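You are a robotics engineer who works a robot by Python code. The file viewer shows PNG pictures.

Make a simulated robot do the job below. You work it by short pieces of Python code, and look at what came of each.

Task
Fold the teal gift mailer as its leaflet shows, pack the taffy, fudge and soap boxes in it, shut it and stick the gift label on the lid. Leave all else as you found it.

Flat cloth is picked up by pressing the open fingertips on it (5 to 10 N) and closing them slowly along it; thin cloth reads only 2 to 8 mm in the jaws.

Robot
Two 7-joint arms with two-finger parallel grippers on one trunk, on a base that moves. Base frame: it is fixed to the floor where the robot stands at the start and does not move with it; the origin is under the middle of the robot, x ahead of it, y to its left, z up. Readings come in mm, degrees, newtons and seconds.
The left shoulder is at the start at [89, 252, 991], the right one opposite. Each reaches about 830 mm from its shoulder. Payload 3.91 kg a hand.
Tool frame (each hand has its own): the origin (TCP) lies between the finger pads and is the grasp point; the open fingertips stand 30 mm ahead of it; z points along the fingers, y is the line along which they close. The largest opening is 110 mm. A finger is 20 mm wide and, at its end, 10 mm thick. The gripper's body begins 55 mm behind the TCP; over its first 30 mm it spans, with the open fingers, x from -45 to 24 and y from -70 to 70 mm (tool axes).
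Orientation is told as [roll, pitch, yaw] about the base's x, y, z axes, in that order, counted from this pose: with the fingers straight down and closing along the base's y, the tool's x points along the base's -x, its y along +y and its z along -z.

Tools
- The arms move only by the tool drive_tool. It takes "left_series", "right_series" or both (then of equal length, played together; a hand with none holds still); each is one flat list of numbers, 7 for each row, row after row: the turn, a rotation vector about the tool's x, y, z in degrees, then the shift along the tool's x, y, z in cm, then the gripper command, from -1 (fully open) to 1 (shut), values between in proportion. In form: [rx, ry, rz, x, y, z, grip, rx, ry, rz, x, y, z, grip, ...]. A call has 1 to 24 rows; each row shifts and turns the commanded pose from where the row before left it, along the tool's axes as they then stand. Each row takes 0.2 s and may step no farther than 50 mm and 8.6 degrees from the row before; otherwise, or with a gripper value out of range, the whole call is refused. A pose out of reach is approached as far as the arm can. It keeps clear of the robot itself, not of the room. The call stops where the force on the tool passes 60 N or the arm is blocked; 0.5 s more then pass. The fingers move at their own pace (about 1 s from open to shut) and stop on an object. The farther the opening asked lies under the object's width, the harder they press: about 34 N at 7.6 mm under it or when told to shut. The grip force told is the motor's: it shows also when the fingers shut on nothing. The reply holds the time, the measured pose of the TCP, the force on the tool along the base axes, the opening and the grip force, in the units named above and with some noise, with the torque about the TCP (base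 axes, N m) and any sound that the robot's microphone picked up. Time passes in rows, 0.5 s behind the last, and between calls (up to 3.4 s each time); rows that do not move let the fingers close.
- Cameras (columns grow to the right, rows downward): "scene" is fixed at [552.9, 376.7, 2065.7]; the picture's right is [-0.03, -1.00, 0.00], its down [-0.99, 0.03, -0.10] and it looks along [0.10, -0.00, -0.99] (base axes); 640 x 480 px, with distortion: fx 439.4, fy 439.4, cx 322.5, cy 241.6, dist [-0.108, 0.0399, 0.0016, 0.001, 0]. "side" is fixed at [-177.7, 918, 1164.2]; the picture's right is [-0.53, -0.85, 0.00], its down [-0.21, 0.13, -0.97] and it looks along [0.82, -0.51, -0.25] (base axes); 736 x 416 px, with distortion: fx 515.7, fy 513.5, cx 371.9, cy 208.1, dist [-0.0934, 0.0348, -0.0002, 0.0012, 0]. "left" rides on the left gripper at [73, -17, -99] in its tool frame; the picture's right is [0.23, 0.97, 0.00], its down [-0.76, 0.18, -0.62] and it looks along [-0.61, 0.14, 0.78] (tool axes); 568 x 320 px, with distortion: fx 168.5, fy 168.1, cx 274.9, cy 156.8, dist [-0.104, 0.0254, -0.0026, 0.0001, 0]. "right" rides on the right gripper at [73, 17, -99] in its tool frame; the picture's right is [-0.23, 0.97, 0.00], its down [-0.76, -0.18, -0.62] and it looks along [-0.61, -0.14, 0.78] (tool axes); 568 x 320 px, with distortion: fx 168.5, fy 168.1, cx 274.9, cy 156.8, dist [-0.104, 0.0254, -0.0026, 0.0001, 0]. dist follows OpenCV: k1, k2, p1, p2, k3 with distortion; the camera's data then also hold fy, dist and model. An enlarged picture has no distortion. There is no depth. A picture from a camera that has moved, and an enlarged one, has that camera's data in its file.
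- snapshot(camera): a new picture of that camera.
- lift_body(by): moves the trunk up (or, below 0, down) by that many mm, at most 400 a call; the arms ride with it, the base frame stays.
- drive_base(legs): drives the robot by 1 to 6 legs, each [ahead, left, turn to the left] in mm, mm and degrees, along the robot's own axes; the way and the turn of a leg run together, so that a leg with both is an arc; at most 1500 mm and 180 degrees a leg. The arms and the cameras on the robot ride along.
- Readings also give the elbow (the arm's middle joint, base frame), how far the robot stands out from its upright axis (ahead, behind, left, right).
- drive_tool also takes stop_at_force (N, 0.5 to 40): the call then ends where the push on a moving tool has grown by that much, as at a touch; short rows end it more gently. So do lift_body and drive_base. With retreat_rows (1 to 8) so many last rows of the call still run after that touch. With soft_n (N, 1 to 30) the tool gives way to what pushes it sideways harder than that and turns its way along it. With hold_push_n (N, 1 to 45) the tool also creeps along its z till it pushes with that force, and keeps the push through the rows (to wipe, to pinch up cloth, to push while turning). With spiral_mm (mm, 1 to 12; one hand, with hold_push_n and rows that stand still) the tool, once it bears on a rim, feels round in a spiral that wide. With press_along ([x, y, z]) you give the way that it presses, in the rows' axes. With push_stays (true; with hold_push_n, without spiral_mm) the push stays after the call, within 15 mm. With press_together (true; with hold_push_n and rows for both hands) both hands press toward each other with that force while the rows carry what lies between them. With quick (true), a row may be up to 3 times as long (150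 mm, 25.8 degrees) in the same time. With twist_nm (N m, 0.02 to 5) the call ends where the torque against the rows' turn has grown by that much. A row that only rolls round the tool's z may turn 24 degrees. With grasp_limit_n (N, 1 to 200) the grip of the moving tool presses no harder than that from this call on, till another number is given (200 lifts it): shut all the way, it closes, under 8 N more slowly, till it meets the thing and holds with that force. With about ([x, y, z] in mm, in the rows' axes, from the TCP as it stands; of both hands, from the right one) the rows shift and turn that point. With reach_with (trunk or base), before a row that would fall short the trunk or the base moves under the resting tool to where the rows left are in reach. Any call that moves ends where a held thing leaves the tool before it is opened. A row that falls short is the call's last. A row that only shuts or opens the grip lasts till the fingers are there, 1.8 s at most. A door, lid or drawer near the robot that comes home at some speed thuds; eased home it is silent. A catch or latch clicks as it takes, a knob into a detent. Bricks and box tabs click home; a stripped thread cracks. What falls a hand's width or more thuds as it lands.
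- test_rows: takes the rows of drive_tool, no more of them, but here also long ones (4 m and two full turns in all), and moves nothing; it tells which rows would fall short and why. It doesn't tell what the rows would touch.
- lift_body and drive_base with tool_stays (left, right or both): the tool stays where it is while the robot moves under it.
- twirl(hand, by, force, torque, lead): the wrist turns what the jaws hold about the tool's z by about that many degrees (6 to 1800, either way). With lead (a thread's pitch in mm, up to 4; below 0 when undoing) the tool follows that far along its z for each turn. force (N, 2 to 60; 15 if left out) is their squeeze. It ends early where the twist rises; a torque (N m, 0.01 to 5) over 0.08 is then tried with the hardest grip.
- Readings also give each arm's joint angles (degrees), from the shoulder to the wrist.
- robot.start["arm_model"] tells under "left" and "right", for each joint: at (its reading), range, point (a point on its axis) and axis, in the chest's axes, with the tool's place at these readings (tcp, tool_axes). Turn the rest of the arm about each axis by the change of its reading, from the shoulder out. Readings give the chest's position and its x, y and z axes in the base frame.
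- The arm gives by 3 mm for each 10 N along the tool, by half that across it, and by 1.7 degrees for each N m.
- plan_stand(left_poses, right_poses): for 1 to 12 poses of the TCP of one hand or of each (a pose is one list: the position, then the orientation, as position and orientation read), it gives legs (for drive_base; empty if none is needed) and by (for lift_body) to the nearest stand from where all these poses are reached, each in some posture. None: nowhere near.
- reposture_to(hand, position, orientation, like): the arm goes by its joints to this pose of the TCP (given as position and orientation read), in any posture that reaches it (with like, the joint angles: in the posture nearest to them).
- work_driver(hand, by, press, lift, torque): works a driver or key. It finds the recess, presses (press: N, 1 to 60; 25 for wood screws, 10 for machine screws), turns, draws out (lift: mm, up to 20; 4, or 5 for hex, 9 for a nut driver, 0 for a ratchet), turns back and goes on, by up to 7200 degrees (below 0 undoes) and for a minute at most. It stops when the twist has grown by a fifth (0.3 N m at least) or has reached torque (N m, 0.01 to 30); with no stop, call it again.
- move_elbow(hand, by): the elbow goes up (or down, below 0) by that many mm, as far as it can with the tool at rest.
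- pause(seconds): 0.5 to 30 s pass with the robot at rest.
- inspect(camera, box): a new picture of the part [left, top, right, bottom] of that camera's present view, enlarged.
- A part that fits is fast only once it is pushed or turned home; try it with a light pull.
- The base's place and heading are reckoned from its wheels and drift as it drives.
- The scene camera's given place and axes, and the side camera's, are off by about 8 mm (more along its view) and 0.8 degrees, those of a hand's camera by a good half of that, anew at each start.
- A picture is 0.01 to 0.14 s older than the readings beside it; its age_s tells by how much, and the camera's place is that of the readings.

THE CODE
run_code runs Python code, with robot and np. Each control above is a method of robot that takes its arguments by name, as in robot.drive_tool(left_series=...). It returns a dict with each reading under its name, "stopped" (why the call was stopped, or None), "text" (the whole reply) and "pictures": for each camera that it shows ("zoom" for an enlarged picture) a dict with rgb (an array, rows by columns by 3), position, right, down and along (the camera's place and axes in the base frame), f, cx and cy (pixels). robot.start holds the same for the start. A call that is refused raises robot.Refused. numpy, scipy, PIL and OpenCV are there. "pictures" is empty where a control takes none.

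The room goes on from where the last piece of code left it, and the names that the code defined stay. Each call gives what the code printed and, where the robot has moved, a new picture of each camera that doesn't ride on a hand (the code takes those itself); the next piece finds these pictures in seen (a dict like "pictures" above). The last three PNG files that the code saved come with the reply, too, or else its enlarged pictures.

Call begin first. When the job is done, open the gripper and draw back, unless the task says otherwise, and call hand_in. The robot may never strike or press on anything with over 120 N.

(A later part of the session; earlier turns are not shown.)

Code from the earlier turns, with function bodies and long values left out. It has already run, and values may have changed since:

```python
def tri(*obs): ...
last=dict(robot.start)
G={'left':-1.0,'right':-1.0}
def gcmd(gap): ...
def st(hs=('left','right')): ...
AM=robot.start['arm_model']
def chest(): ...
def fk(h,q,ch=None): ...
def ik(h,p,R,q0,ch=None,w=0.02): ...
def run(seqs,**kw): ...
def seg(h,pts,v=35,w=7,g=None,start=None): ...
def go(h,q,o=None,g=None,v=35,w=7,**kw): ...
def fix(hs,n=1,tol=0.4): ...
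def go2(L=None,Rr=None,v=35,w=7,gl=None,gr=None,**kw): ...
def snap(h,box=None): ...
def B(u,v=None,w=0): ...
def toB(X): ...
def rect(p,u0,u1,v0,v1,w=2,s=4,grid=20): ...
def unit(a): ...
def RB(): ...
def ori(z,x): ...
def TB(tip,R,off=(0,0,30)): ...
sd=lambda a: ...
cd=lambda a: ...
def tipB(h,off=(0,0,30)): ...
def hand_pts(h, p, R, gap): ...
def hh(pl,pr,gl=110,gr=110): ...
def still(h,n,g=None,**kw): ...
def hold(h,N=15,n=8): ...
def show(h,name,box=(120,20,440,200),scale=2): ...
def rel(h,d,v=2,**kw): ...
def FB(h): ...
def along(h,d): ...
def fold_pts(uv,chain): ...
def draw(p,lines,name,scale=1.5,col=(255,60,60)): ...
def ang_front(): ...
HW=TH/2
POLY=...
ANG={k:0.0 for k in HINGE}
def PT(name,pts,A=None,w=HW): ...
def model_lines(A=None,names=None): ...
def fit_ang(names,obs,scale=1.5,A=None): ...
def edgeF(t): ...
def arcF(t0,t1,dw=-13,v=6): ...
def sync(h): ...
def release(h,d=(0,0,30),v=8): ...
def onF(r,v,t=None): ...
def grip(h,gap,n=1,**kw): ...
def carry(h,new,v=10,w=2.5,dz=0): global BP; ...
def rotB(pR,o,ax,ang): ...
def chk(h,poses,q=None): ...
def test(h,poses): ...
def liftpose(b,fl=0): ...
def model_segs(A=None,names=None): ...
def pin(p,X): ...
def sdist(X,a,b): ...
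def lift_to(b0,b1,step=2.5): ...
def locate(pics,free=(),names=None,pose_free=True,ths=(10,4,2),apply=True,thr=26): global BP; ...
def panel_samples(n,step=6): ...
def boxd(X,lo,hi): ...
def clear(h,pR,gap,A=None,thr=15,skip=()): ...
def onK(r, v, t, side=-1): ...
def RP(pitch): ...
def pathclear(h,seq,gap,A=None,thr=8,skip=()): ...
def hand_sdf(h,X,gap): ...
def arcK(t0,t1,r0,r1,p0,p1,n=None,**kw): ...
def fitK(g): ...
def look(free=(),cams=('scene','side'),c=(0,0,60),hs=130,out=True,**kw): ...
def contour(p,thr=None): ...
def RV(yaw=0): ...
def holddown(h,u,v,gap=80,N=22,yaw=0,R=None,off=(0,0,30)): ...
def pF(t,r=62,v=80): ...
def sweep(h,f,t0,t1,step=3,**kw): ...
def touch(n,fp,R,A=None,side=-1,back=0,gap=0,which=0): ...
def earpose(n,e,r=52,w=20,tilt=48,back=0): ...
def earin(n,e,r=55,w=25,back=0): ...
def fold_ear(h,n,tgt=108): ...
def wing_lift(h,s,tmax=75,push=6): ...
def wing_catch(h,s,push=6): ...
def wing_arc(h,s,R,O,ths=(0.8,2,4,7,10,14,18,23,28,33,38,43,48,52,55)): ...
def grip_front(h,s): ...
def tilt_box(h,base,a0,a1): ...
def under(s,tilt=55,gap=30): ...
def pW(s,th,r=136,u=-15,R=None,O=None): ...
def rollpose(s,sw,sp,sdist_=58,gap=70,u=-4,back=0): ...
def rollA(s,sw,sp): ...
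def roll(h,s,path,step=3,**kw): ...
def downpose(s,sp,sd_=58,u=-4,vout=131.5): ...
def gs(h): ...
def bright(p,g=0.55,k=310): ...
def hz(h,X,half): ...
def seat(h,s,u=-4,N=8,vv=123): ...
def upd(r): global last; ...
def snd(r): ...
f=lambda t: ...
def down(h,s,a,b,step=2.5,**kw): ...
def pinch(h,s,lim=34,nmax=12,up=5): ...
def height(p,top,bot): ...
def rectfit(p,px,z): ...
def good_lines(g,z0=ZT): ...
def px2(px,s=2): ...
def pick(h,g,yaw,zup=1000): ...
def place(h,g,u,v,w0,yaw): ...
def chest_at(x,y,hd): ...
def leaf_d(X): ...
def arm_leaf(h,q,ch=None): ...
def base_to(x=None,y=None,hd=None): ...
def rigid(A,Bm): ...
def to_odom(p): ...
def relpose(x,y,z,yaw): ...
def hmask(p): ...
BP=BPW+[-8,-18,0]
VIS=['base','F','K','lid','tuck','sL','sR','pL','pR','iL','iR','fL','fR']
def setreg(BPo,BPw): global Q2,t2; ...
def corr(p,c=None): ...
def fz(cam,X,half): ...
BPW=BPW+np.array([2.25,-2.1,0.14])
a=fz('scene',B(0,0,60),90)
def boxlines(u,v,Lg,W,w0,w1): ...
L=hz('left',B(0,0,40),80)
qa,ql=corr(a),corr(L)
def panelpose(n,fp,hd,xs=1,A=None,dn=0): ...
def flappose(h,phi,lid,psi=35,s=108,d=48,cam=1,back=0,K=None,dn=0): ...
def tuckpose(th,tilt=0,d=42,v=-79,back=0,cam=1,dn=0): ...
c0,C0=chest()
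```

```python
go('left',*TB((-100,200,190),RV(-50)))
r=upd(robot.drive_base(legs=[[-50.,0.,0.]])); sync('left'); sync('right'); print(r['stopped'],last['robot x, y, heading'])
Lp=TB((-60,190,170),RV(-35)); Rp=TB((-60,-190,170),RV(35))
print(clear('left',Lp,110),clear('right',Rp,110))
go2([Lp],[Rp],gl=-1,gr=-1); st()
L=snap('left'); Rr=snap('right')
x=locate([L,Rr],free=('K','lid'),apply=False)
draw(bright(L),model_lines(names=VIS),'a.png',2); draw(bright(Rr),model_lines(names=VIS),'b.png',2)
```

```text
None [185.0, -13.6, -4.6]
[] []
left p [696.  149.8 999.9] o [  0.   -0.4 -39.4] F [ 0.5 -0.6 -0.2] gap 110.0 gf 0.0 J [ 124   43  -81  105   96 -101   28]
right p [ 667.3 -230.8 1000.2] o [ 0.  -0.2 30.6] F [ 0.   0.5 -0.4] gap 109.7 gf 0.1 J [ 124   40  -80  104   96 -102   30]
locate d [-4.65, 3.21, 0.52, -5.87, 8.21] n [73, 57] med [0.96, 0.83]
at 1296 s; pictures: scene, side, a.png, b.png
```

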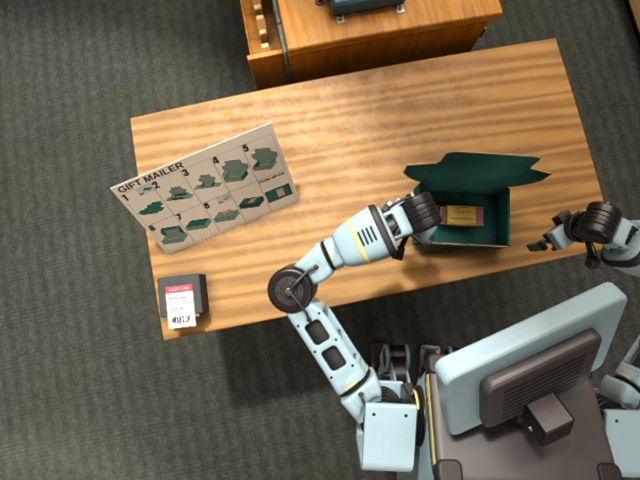

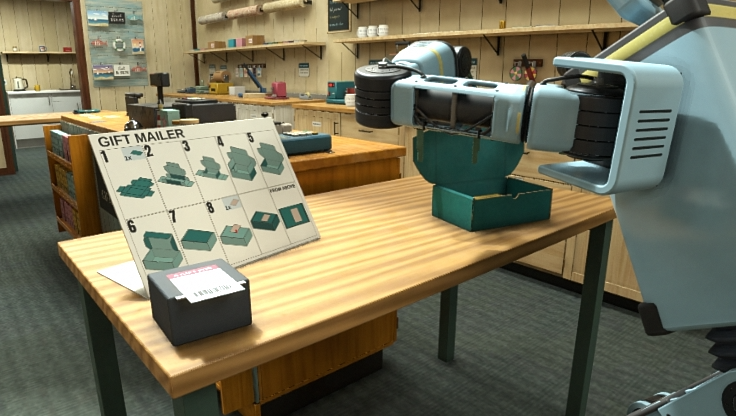

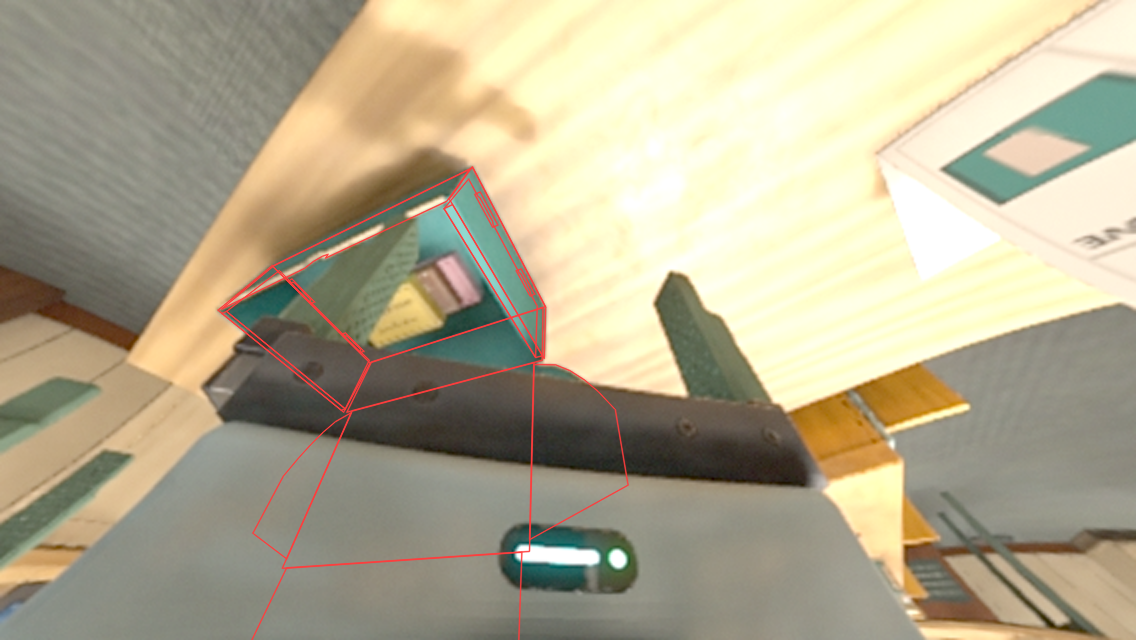

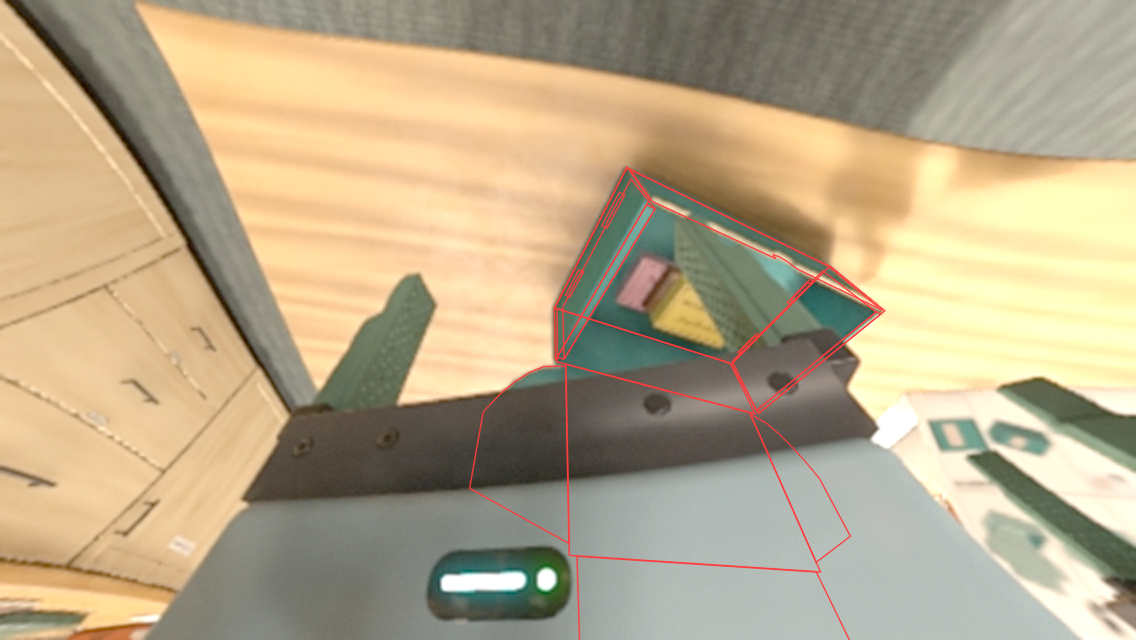

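```python
L=hz('left',B(0,40,40),120); Rr=hz('right',B(0,-40,40),120)
x=locate([L,Rr],names=VIS); print(BP); setreg(BP,BPW)
PL=flappose('left',0,ANG['lid'],back=50)
PRt=tuckpose(0,15,cam=-1,back=55,v=-82)
sL=seg('left',[TB((10,230,240),RV(-80)),PL],g=gcmd(30)); print(pathclear('left',sL,60,thr=12)); chk('left',sL[::3]+[PL])
sR=seg('right',[TB((-20,-230,250),RV(90)),PRt],g=gcmd(30)); print(pathclear('right',sR,60,thr=12)); chk('right',sR[::3]+[PRt])
```

```text
locate d [1.83, -1.31, -0.01] n [267, 220] med [0.66, 0.67]
[741.6 -46.8  -4.3]
[]
left [ 705.  153. 1010.] [ 125.   42.  -81.  102.   97. -102.   20.] 0.0 elbow [ 554.  414. 1133.]
left [ 737.  168. 1040.] [ 127.   40.  -79.   93.   97. -105.   -6.] 0.0 elbow [ 558.  404. 1145.]
left [ 769.  182. 1070.] [ 130.   37.  -79.   82.   96. -109.  -33.] 0.0 elbow [ 564.  389. 1159.]
left [ 810.  169. 1062.] [ 125.   35.  -73.   69.  102. -101.  -46.] 0.0 elbow [ 572.  381. 1137.]
left [ 851.  156. 1054.] [120.  30. -66.  50. 109. -98. -62.] 0.0 elbow [ 586.  351. 1118.]
left [ 851.  156. 1054.] [120.  30. -66.  50. 109. -98. -62.] 0.0 elbow [ 586.  351. 1118.]
[]
right [ 671. -236. 1010.] [ 124.   39.  -79.  102.   96. -103.   21.] 0.0 elbow [ 491. -477. 1129.]
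right [ 685. -253. 1040.] [ 126.   39.  -77.   97.   97. -106.   -3.] 0.0 elbow [ 491. -475. 1141.]
right [ 700. -269. 1070.] [ 129.   38.  -76.   91.   98. -110.  -29.] 0.0 elbow [ 493. -471. 1153.]
right [ 727. -264. 1084.] [ 126.   38.  -70.   83.  102. -104.  -41.] 0.0 elbow [ 494. -471. 1143.]
right [ 760. -249. 1090.] [120.  37. -63.  74. 110. -95. -47.] 0.0 elbow [ 499. -469. 1117.]
right [ 793. -233. 1096.] [113.  34. -55.  64. 119. -88. -54.] 0.0 elbow [ 508. -456. 1087.]
right [ 826. -218. 1102.] [107.  28. -47.  53. 128. -83. -63.] 0.0 elbow [ 522. -428. 1057.]
right [ 826. -218. 1102.] [107.  28. -47.  53. 128. -83. -63.] 0.0 elbow [ 522. -428. 1057.]
at 1296 s; pictures: 875_zoom.png, 877_zoom.png
```

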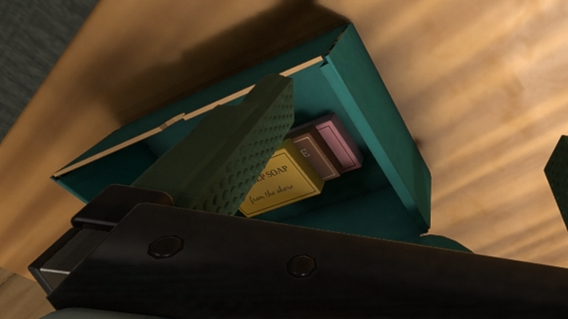

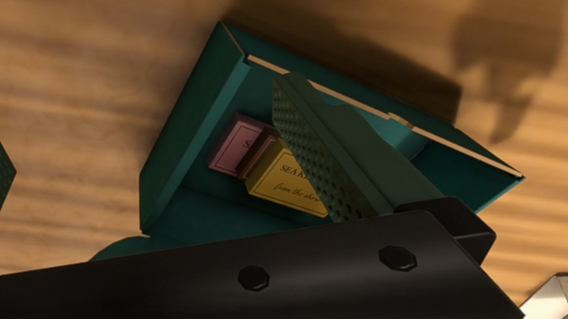

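```python
chk('right',[tuckpose(t,15,cam=-1,v=-82) for t in(0,20,40,60,80,95)],q=np.array([107,28,-47,53,128,-83,-63.]))
run({'left':sL,'right':sR}); fix(['left','right']); st()
L=snap('left'); Rr=snap('right')
draw(bright(L),model_lines(names=VIS),'a.png',2); draw(bright(Rr),model_lines(names=VIS),'b.png',2)
```

```text
right [ 829. -165. 1088.] [105.  24. -48.  57. 126. -77. -61.] 0.0 elbow [ 530. -409. 1045.]
right [ 812. -163. 1086.] [100.  29. -45.  70. 122. -69. -73.] 0.0 elbow [ 511. -433. 1020.]
right [ 797. -162. 1078.] [ 93.  32. -42.  81. 117. -62. -88.] 0.0 elbow [ 492. -449.  993.]
right [ 785. -161. 1066.] [  86.   33.  -37.   88.  114.  -56. -106.] 0.0 elbow [ 473. -454.  964.]
right [ 778. -161. 1050.] [  79.   32.  -32.   91.  113.  -53. -127.] 0.0 elbow [ 457. -448.  932.]
right [ 777. -161. 1037.] [  74.   29.  -28.   91.  113.  -52. -146.] 0.0 elbow [ 449. -435.  910.]
left p [ 851.1  155.9 1053.7] o [ -4.3 -34.7 -91.6] F [ 0.9  0.4 -0.3] gap 29.9 gf 0.0 J [123  31 -75  50 115 -94 -63]
right p [ 825.8 -217.5 1102.9] o [ 12.  -75.2  73.6] F [ 0.3 -0.7  0.5] gap 30.0 gf 0.1 J [109  30 -55  54 135 -80 -65]
at 1301 s; pictures: scene, side, a.png, b.png
```

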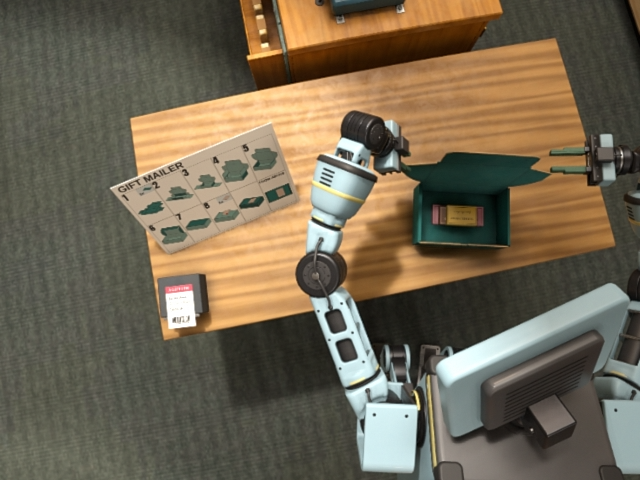

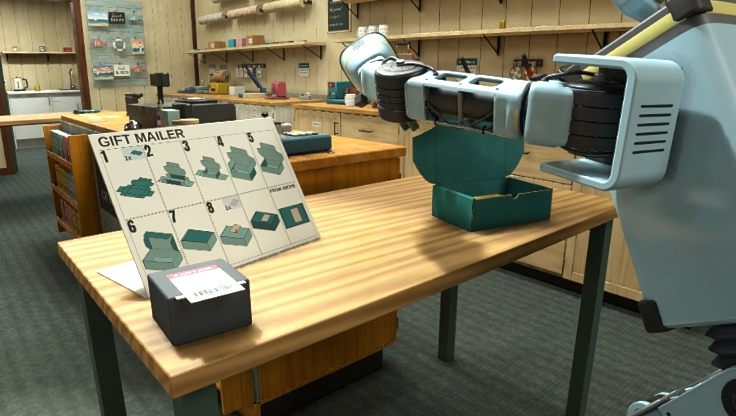

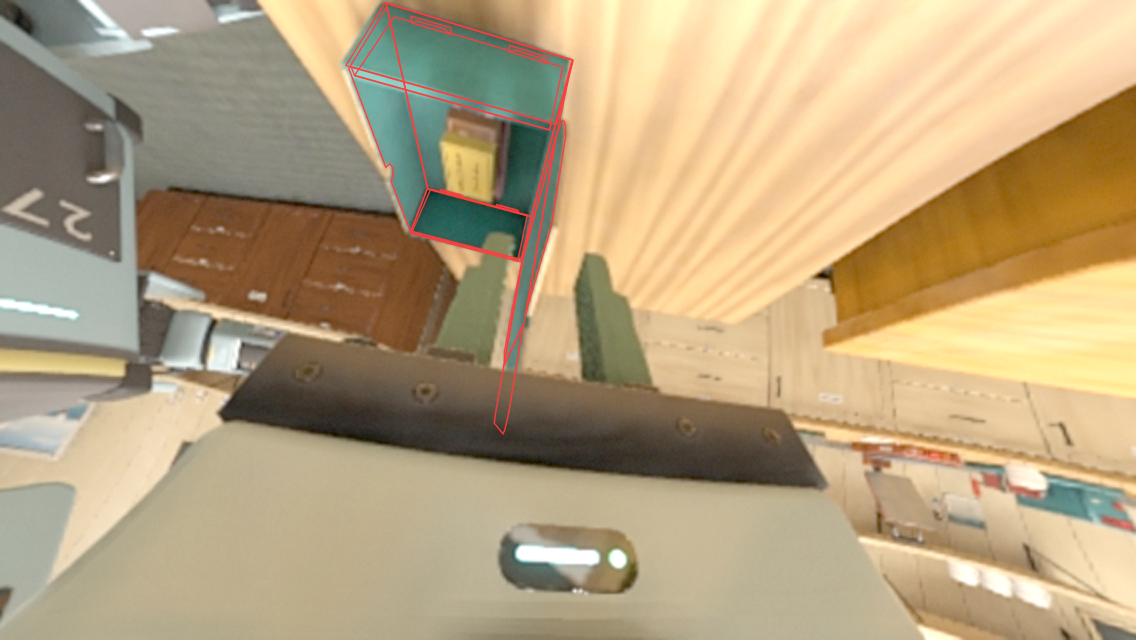

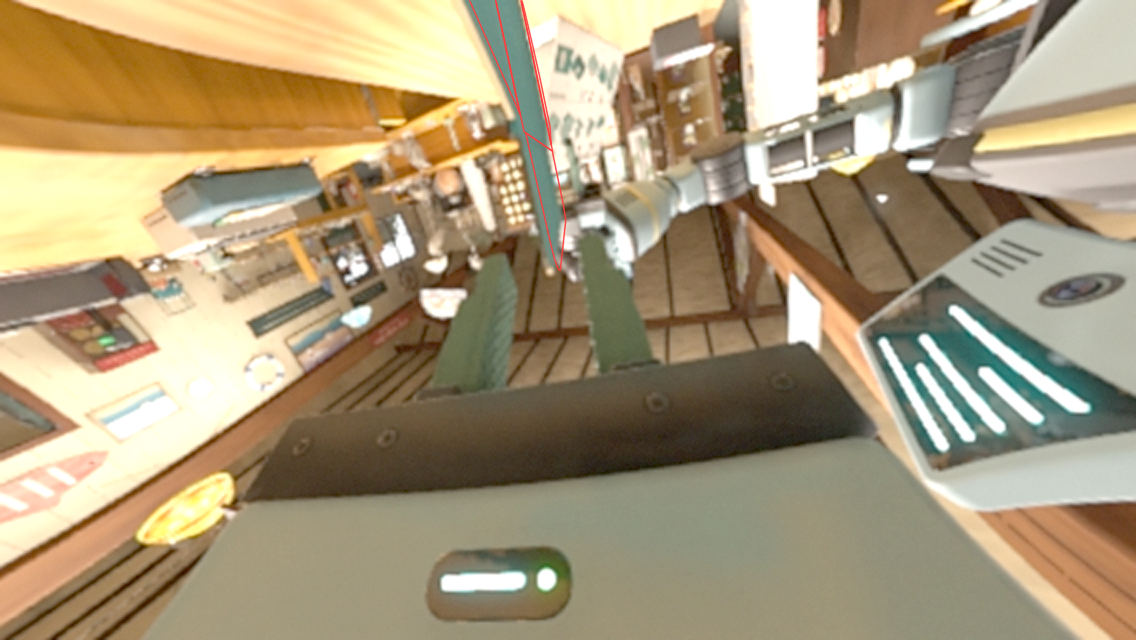

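```python
def faces(names,A=None):
    out=[]
    for n in names:
        for w in(0,2*HW):
            X=PT(n,POLY[n]+POLY[n][:1],A,w=w); out+=[X[i:i+2] for i in range(len(X)-1)]
    return out
def hzB(h,Xb,half): return hz(h,B(Xb),half)
L=hzB('left',PT('fL',[(275,170)])[0],55); Rr=hzB('right',PT('tuck',[(335,-111)])[0],55)
draw(bright(L),faces(['fL','lid','tuck']),'a.png',2); draw(bright(Rr),faces(['fR','lid','tuck']),'b.png',2)
```

```text
at 1301 s; pictures: a.png, b.png
```

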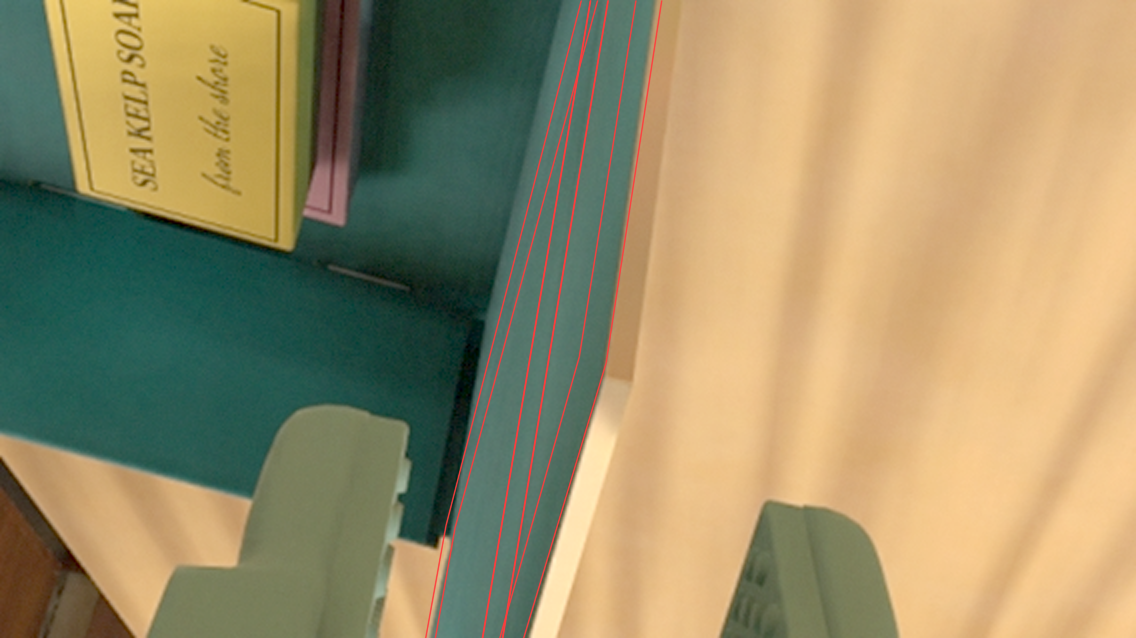

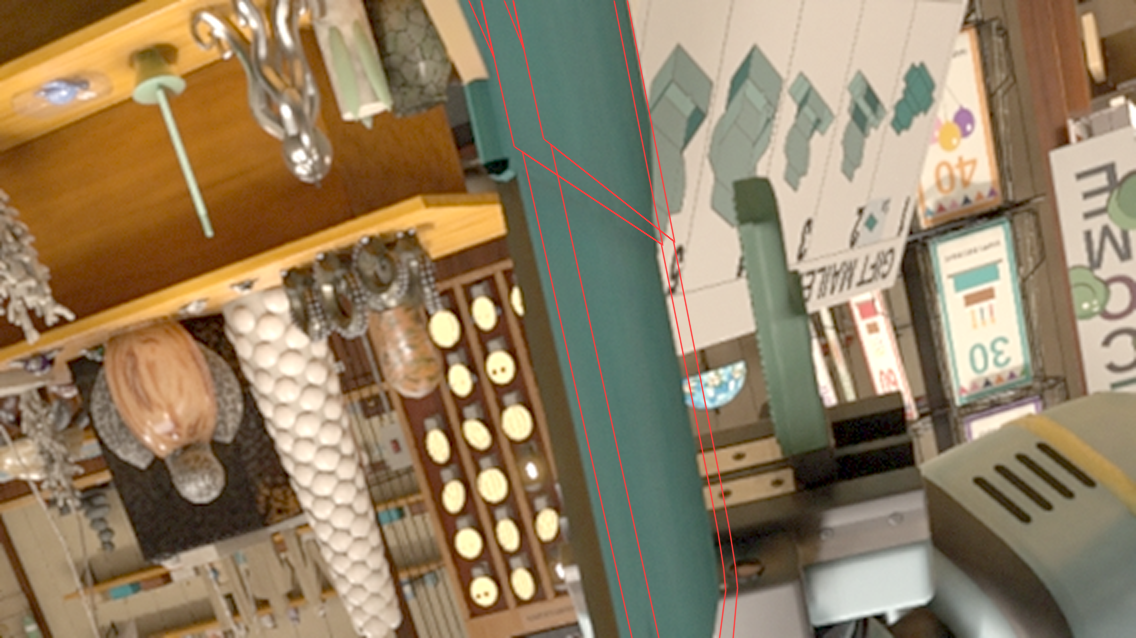

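```python
def fingerlines(p,gap):
    pp,R=p['hand']; out=[]
    for s in(1,-1):
        c=[(10,s*gap/2,-20),(10,s*gap/2,30),(10,s*(gap/2+10),30),(10,s*(gap/2+10),10)]
        out.append([toB(pp+R@np.array(x,float)) for x in c])
    return out
L=hzB('left',tipB('left'),55); Rr=hzB('right',tipB('right'),55)
draw(bright(L),faces(['fL','lid','tuck'])+fingerlines(L,30),'a.png',2); draw(bright(Rr),faces(['fR','lid','tuck'])+fingerlines(Rr,30),'b.png',2)
```

```text
at 1301 s; pictures: a.png, b.png
```

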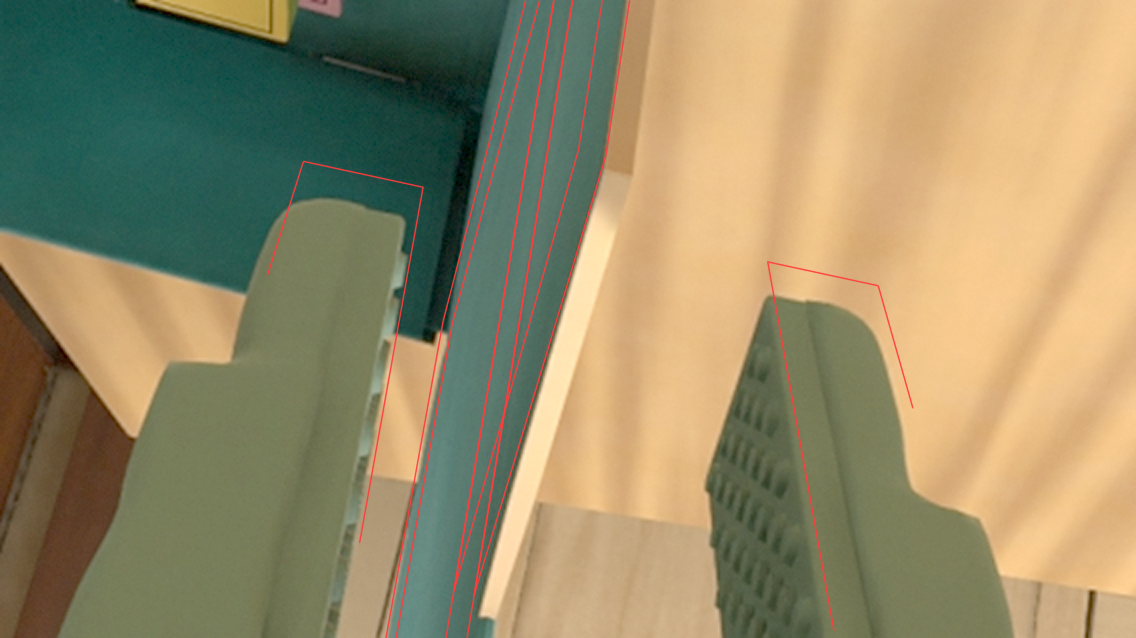

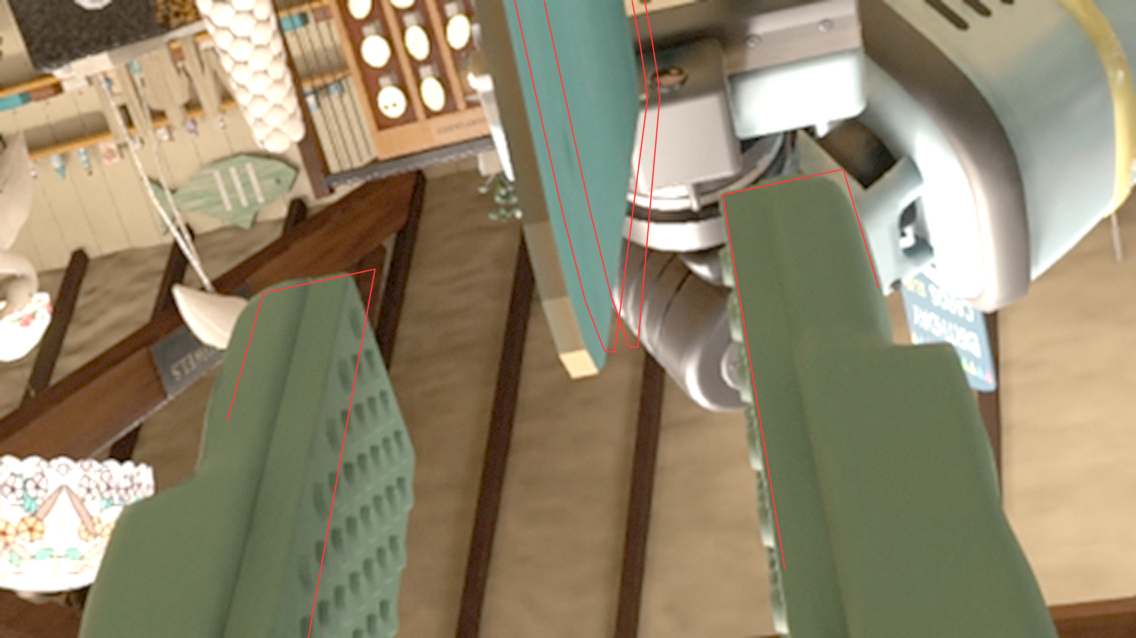

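```python
BP=np.r_[B(2,0,0)[:2],BP[2]]; ANG['K']=87.6; setreg(BP,BPW)
DZ=1.2
up=lambda P:(P[0]+[0,0,DZ],P[1])
PL=up(flappose('left',0,ANG['lid'])); PRt=up(tuckpose(0,15,cam=-1,v=-82))
print(pathclear('left',seg('left',[PL],v=8),30,thr=8),pathclear('right',seg('right',[PRt],v=8),30,thr=8))
go2([PL],[PRt],v=10); fix(['left','right'])
run({'left':[(*PL,gcmd(9))]*2,'right':[(*PRt,gcmd(9))]*2}); st()
L=hzB('left',tipB('left'),55); Rr=hzB('right',tipB('right'),55)
draw(bright(L),faces(['fL','lid','tuck']),'a.png',1.6); draw(bright(Rr),faces(['fR','lid','tuck']),'b.png',1.6)
```

```text
[] []
left p [ 850.   128.4 1014.1] o [ -4.3 -35.1 -92. ] F [-1.1 -1.2 -0.1] gap 10.2 gf 0.0 J [118  30 -74  54 114 -90 -62]
right p [ 832.6 -165.1 1089.9] o [ 13.6 -74.4  72.9] F [-0.2 -0.5 -1.5] gap 10.0 gf 0.0 J [108  25 -55  54 132 -76 -64]
at 1304 s; pictures: scene, side, a.png, b.png
```

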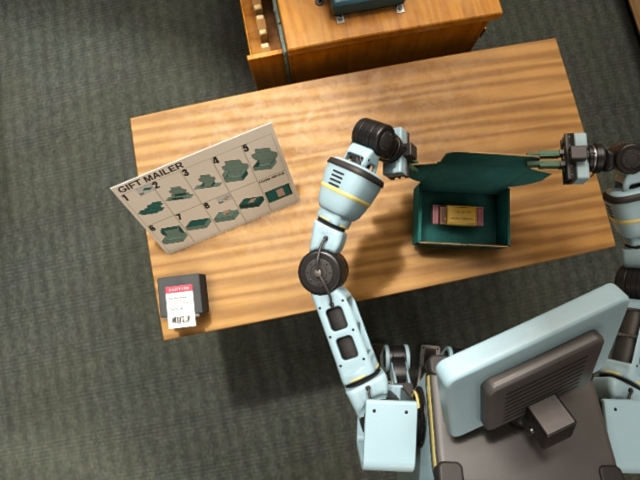

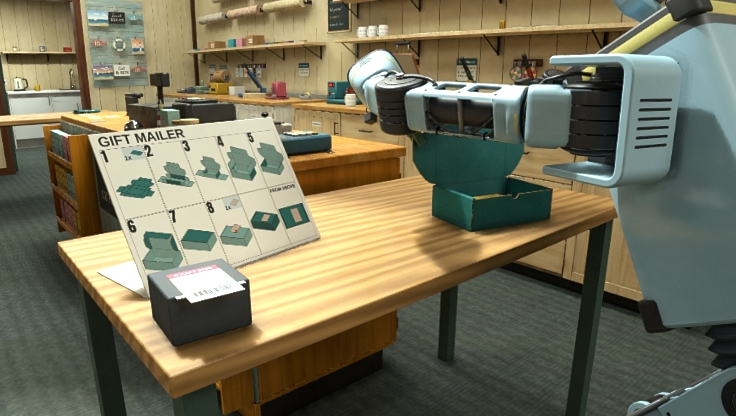

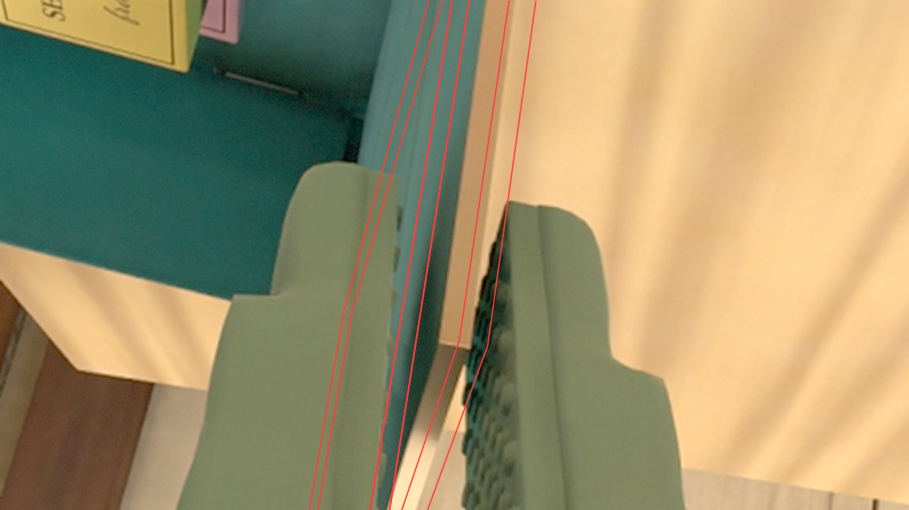

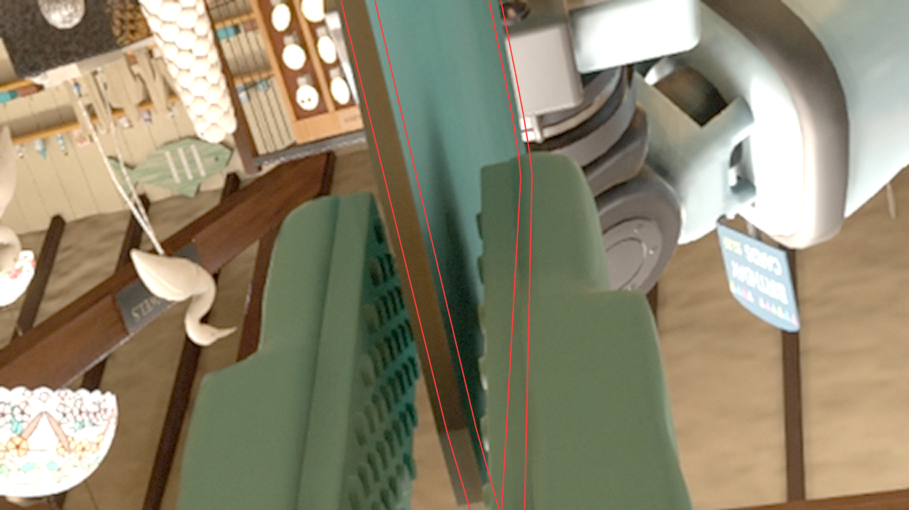

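```python
PL=up(flappose('left',0,ANG['lid'],dn=1)); go('left',*PL)
run({'left':[(*PL,1.)]*3,'right':[(*PRt,1.)]*3},grasp_limit_n=28)
def FF():
    upd(robot.pause(seconds=0.6))
    for h in('left','right'): print(h,'F',np.round(RB().T@np.array(last[h+'_contact_force']),1),gs(h),'J',np.round(last[h+'_joint angles']))
FF()
tk=lambda t:up(tuckpose(t,15,cam=-1,v=-82))
for t0,t1 in[(0,20),(20,45)]:
    sweep('right',tk,t0,t1,step=4); FF()
ANG['tuck']=45
a=fz('scene',B(40,0,150),110); draw(bright(a),model_lines(names=VIS),'a.png',1.5)
print([k for k in last])
```

```text
left F [ 1.7 -0.3  0.2] F [ 1.7 -0.3  0.2] gap 2.1 gf 34.0 tip [ 89.7 166.  190.8] J [118.  30. -74.  55. 114. -90. -62.]
right F [-1.1  0.8  0.3] F [-1.1  0.8  0.3] gap 2.1 gf 34.0 tip [ 97.3 -82.2 282.2] J [108.  25. -55.  54. 132. -76. -64.]
left F [ 1.9 -2.3  0.6] F [ 1.9 -2.3  0.6] gap 2.1 gf 33.9 tip [ 90.  165.2 189.4] J [118.  30. -74.  55. 113. -89. -62.]
right F [-1.5  2.3  0. ] F [-1.5  2.3  0. ] gap 2.2 gf 34.2 tip [ 82.7 -81.7 280.7] J [102.  30. -52.  68. 127. -67. -76.]
left F [ 0.7 -0.7 -0.5] F [ 0.7 -0.7 -0.5] gap 2.1 gf 33.9 tip [ 90.  165.6 189.5] J [118.  30. -74.  55. 113. -89. -62.]
right F [-1.3  0.5  2.2] F [-1.3  0.5  2.2] gap 2.2 gf 34.3 tip [ 66.1 -82.5 272.3] J [ 95.  35. -47.  81. 123. -57. -95.]
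['stopped', 'text', 'time_s', 'left_position', 'left_orientation', 'left_contact_force', 'left_moment', 'left_finger_gap', 'left_grip_force', 'left_joint angles', 'left_elbow', 'right_position', 'right_orientation', 'right_contact_force', 'right_moment', 'right_finger_gap', 'right_grip_force', 'right_joint angles', 'right_elbow', 'trunk travel left (down, up)', 'robot x, y, heading', 'stands out', 'chest position', 'chest axes', 'pictures', 'arm_model', "left joints allow a turn about the tool's z of", 'left_mean force', 'right_mean force', "right joints allow a turn about the tool's z of", 'stopped in row 17 (left hand)', 'stopped in row 18 (right hand)', 'right_still pressing with', 'stopped in row 9 (left hand)', 'stopped in row 6 (left hand)', 'left_still pressing with', 'stopped in row 7 (right hand)', 'stopped in row 10 (left hand)', 'left hand out of reach, approached as far as the arm can', 'stopped in row 5 (right hand)']
at 1311 s; pictures: scene, side, a.png
```

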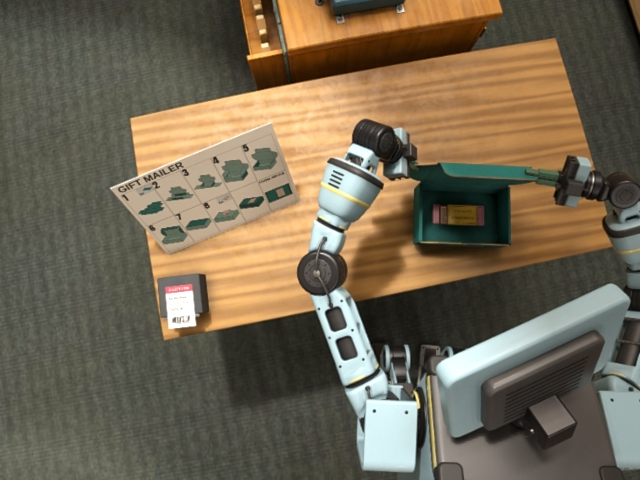

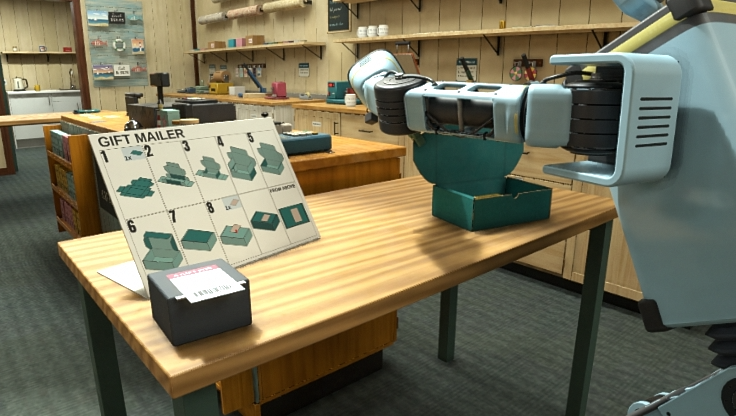

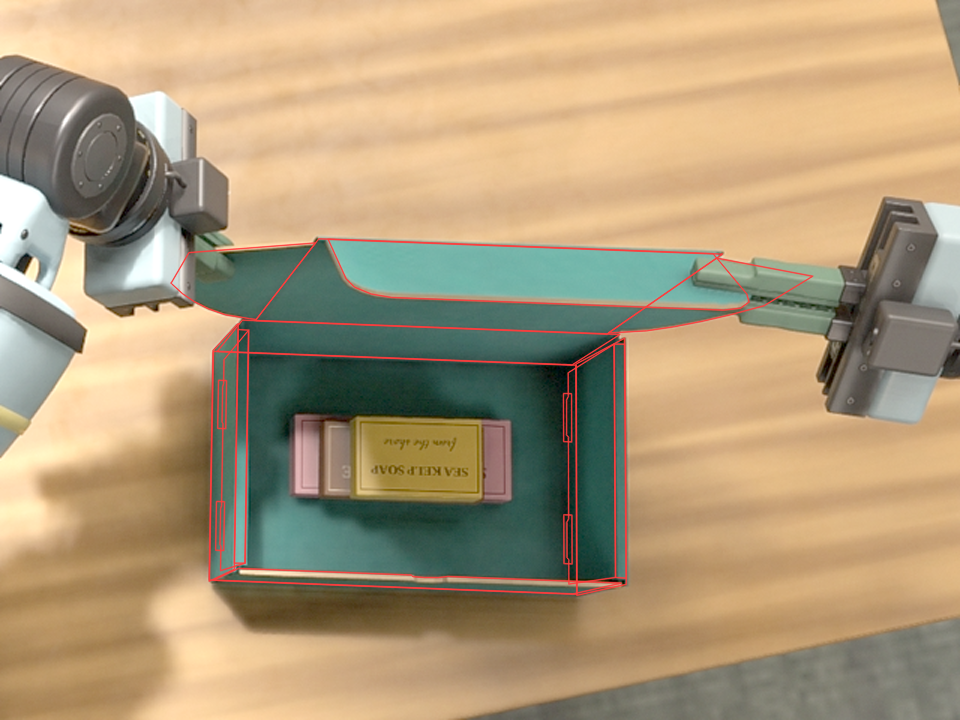

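```python
def MM(h):
    M=RB().T@np.array(last[h+'_moment']); print(h,'M',np.round(M,2))
for t0,t1 in[(45,70),(70,93)]:
    sweep('right',tk,t0,t1,step=4); FF(); MM('right')
sweep('right',tk,93,63,step=5); FF(); MM('right')
grip('right',16,n=2); ANG['tuck']=62
a=fz('scene',B(40,0,150),110); draw(bright(a),model_lines(names=VIS),'a.png',1.5)
Rr=hzB('right',tipB('right'),70); draw(bright(Rr),faces(['fR','lid','tuck']),'b.png',1.6)
```

```text
left F [ 0.8 -1.7  0.4] F [ 0.8 -1.7  0.4] gap 2.1 gf 34.4 tip [ 89.8 165.6 189.5] J [118.  30. -74.  55. 113. -89. -62.]
right F [-1.4  3.5  2.2] F [-1.4  3.5  2.2] gap 2.0 gf 33.5 tip [ 55.3 -82.8 258.1] J [  85.   35.  -41.   88.  119.  -51. -120.]
right M [0.  0.1 0.2]
left F [1.7 0.8 0.6] F [1.7 0.8 0.6] gap 2.1 gf 34.0 tip [ 90.4 164.7 189.9] J [118.  30. -74.  55. 113. -89. -62.]
right F [-1.9 -2.6  1.2] F [-1.9 -2.6  1.2] gap 2.0 gf 34.3 tip [ 52.6 -82.  240.5] J [  77.   33.  -35.   90.  120.  -49. -147.]
right M [0.  0.1 0.3]
left F [ 0.9 -1.5  0.6] F [ 0.9 -1.5  0.6] gap 2.1 gf 33.7 tip [ 90.8 164.5 190. ] J [118.  30. -74.  55. 114. -89. -62.]
right F [0.3 2.7 0.3] F [0.3 2.7 0.3] gap 2.0 gf 34.3 tip [ 57.9 -82.2 261.8] J [  88.   36.  -44.   88.  120.  -52. -112.]
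right M [0.1 0.1 0.3]
at 1319 s; pictures: scene, side, a.png, b.png
```

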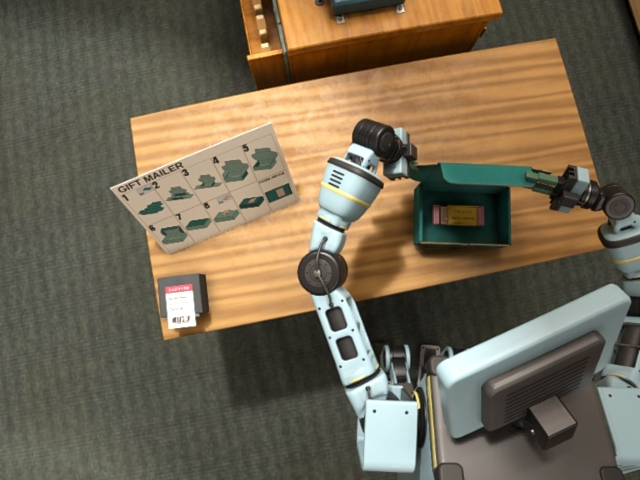

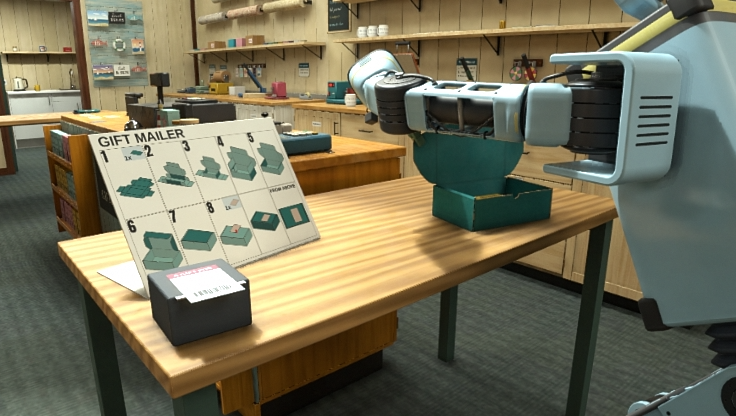

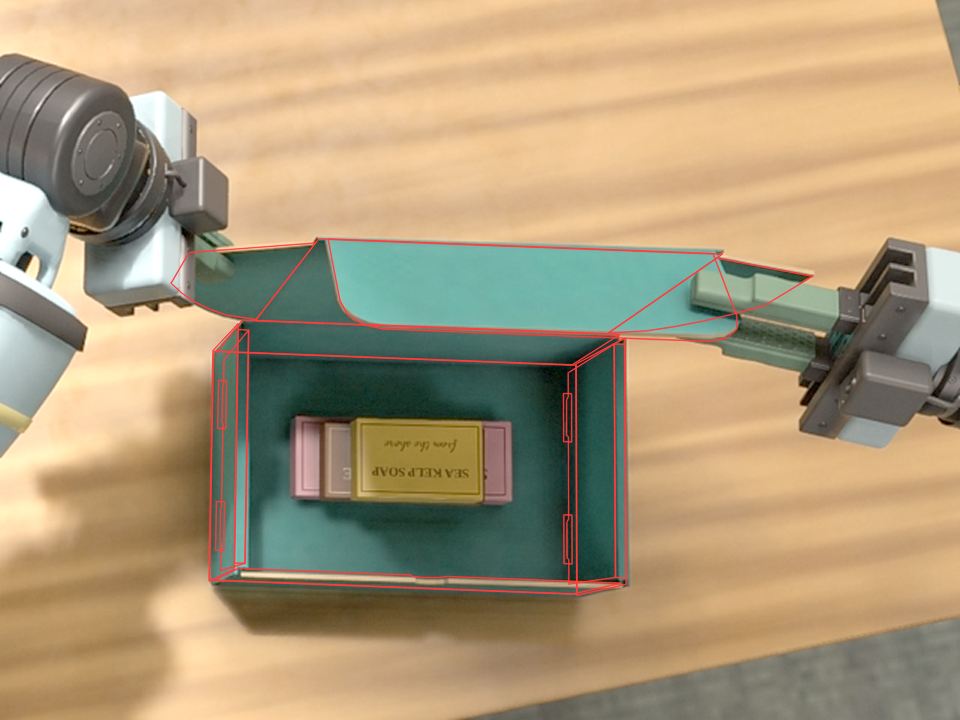

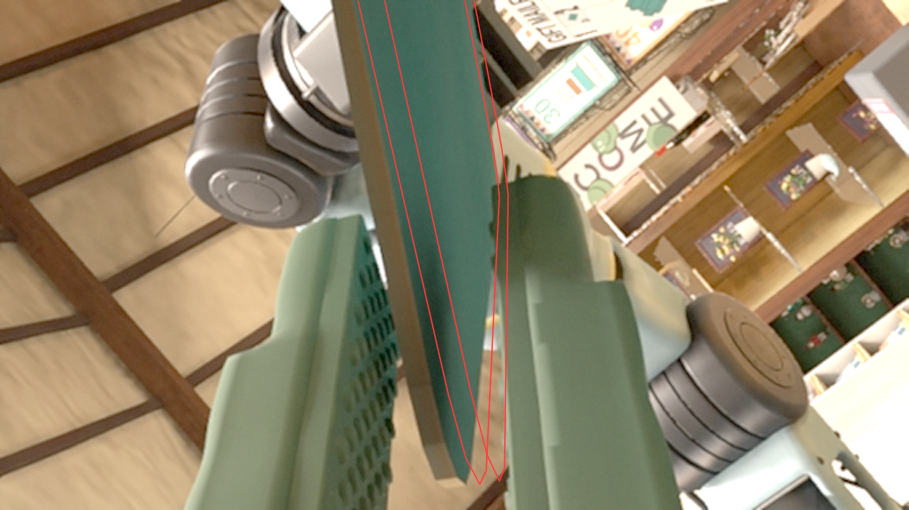

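```python
ANG['tuck']=59.5
s=seg('right',[up(tuckpose(63,15,cam=-1,v=-82,back=60))],v=12)
s+=seg('right',[up(tuckpose(t,15,cam=-1,v=-82,back=60+ (63-t)*0.3)) for t in(45,30,15,0)],start=s[-1][:2],g=gcmd(30))
PR=up(flappose('right',0,ANG['lid'],back=50))
s+=seg('right',[PR],start=s[-1][:2],g=gcmd(30))
print(pathclear('right',s[4:],30,thr=10))
run({'right':s}); fix('right')
PR=up(flappose('right',0,ANG['lid'],dn=0.5)); go('right',*PR,v=10); fix('right'); grip('right',9,n=2); st()
Rr=hzB('right',tipB('right'),55); draw(bright(Rr),faces(['fR','lid','tuck']),'b.png',1.6)
```

```text
[]
left p [ 847.2  128.2 1015.7] o [ -4.2 -35.2 -91.9] F [-0.1  0.4 -0.6] gap 2.1 gf 34.6 J [118  30 -74  55 114 -89 -62]
right p [ 821.7 -236.5 1015.3] o [  4.3 -35.2  82.9] F [-0.1 -0.2  0. ] gap 8.4 gf 0.1 J [117  28 -73  54 112 -89 -61]
at 1328 s; pictures: scene, side, b.png
```

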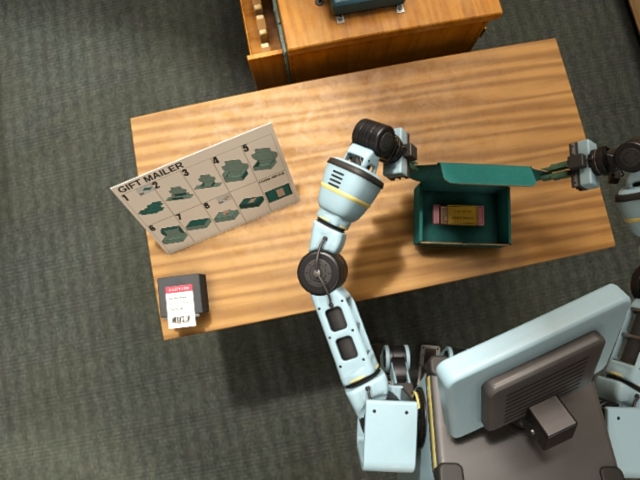

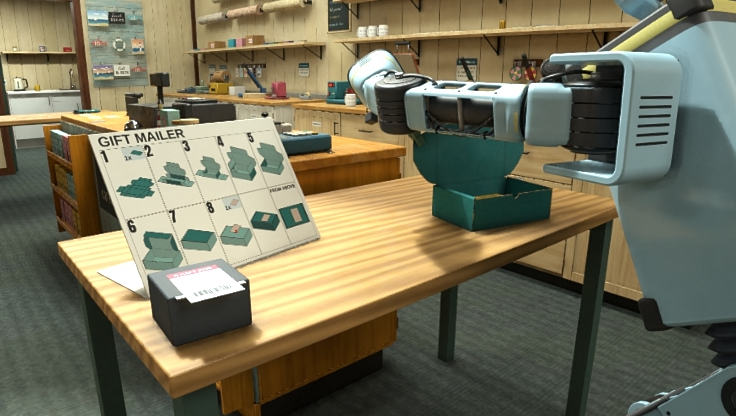

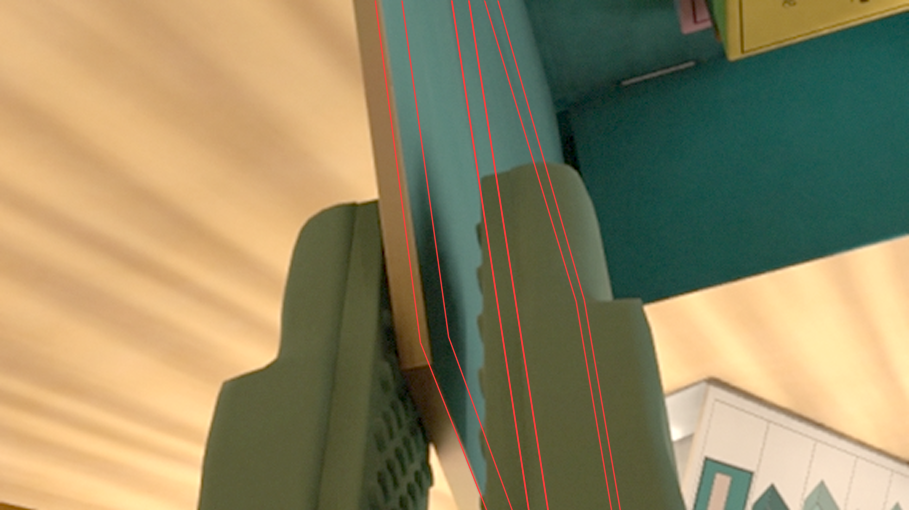

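```python
OFF={'left':np.array([-1.,0,DZ]),'right':np.array([1.3,0,DZ])}
def FP(h,phi,lid=None,**kw):
    lid=ANG['lid'] if lid is None else lid
    p,R=flappose(h,phi,lid,**kw); return p+RB()@OFF[h],R
go('right',*FP('right',0)); still('right',3,g=1.,grasp_limit_n=28); FF()
def both(f,t0,t1,step=3,**kw):
    n=int(np.ceil(abs(t1-t0)/step)); ts=np.linspace(t0,t1,n+1)[1:]
    return run({h:[(*f(h,t),G[h]) for t in ts] for h in('left','right')},**kw)
for t0,t1 in[(0,20),(20,45),(45,70)]:
    both(FP,t0,t1); FF(); MM('left'); MM('right')
ANG['fL']=ANG['fR']=70
a=fz('scene',B(40,0,150),110); draw(bright(a),model_lines(names=VIS),'a.png',1.5)
```

```text
left F [ 0.8 -0.2  0.1] F [ 0.8 -0.2  0.1] gap 2.1 gf 34.0 tip [ 88.6 165.1 191.2] J [118.  30. -74.  55. 114. -89. -62.]
right F [ 1.2 -0.5 -0.8] F [ 1.2 -0.5 -0.8] gap 2.1 gf 34.1 tip [  93.7 -166.6  190.2] J [118.  27. -73.  53. 112. -89. -61.]
left F [ 0.6  1.9 -1.2] F [ 0.6  1.9 -1.2] gap 2.1 gf 33.7 tip [ 72.2 162.2 190.9] J [118.  41. -78.  78. 108. -74. -33.]
right F [ 0.5 -2.6 -0.2] F [ 0.5 -2.6 -0.2] gap 2.1 gf 34.2 tip [  75.3 -162.7  191.9] J [116.  38. -74.  76. 105. -76. -32.]
left M [-0. -0. -0.]
right M [-0.  -0.1  0.1]
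left F [-0.2  1.4 -2.7] F [-0.2  1.4 -2.7] gap 2.1 gf 34.3 tip [ 55.7 151.2 193.2] J [122.  45. -82.  96.  92. -67.   7.]
right F [ 0.6 -3.6  0.7] F [ 0.6 -3.6  0.7] gap 2.1 gf 34.3 tip [  57.9 -151.7  192.9] J [120.  42. -80.  95.  90. -68.   9.]
left M [ 0.   0.1 -0. ]
right M [-0.  -0.1  0. ]
left F [ 0.4  2.6 -2. ] F [ 0.4  2.6 -2. ] gap 2.1 gf 34.4 tip [ 46.1 132.3 194.2] J [128.  41. -88. 104.  76. -72.  47.]
right F [-0.9 -2.6  0.5] F [-0.9 -2.6  0.5] gap 2.1 gf 34.4 tip [  45.4 -133.5  194. ] J [125.  38. -86. 103.  74. -74.  48.]
left M [0.1 0.1 0.1]
right M [-0.1  0.  -0. ]
at 1338 s; pictures: scene, side, a.png
```

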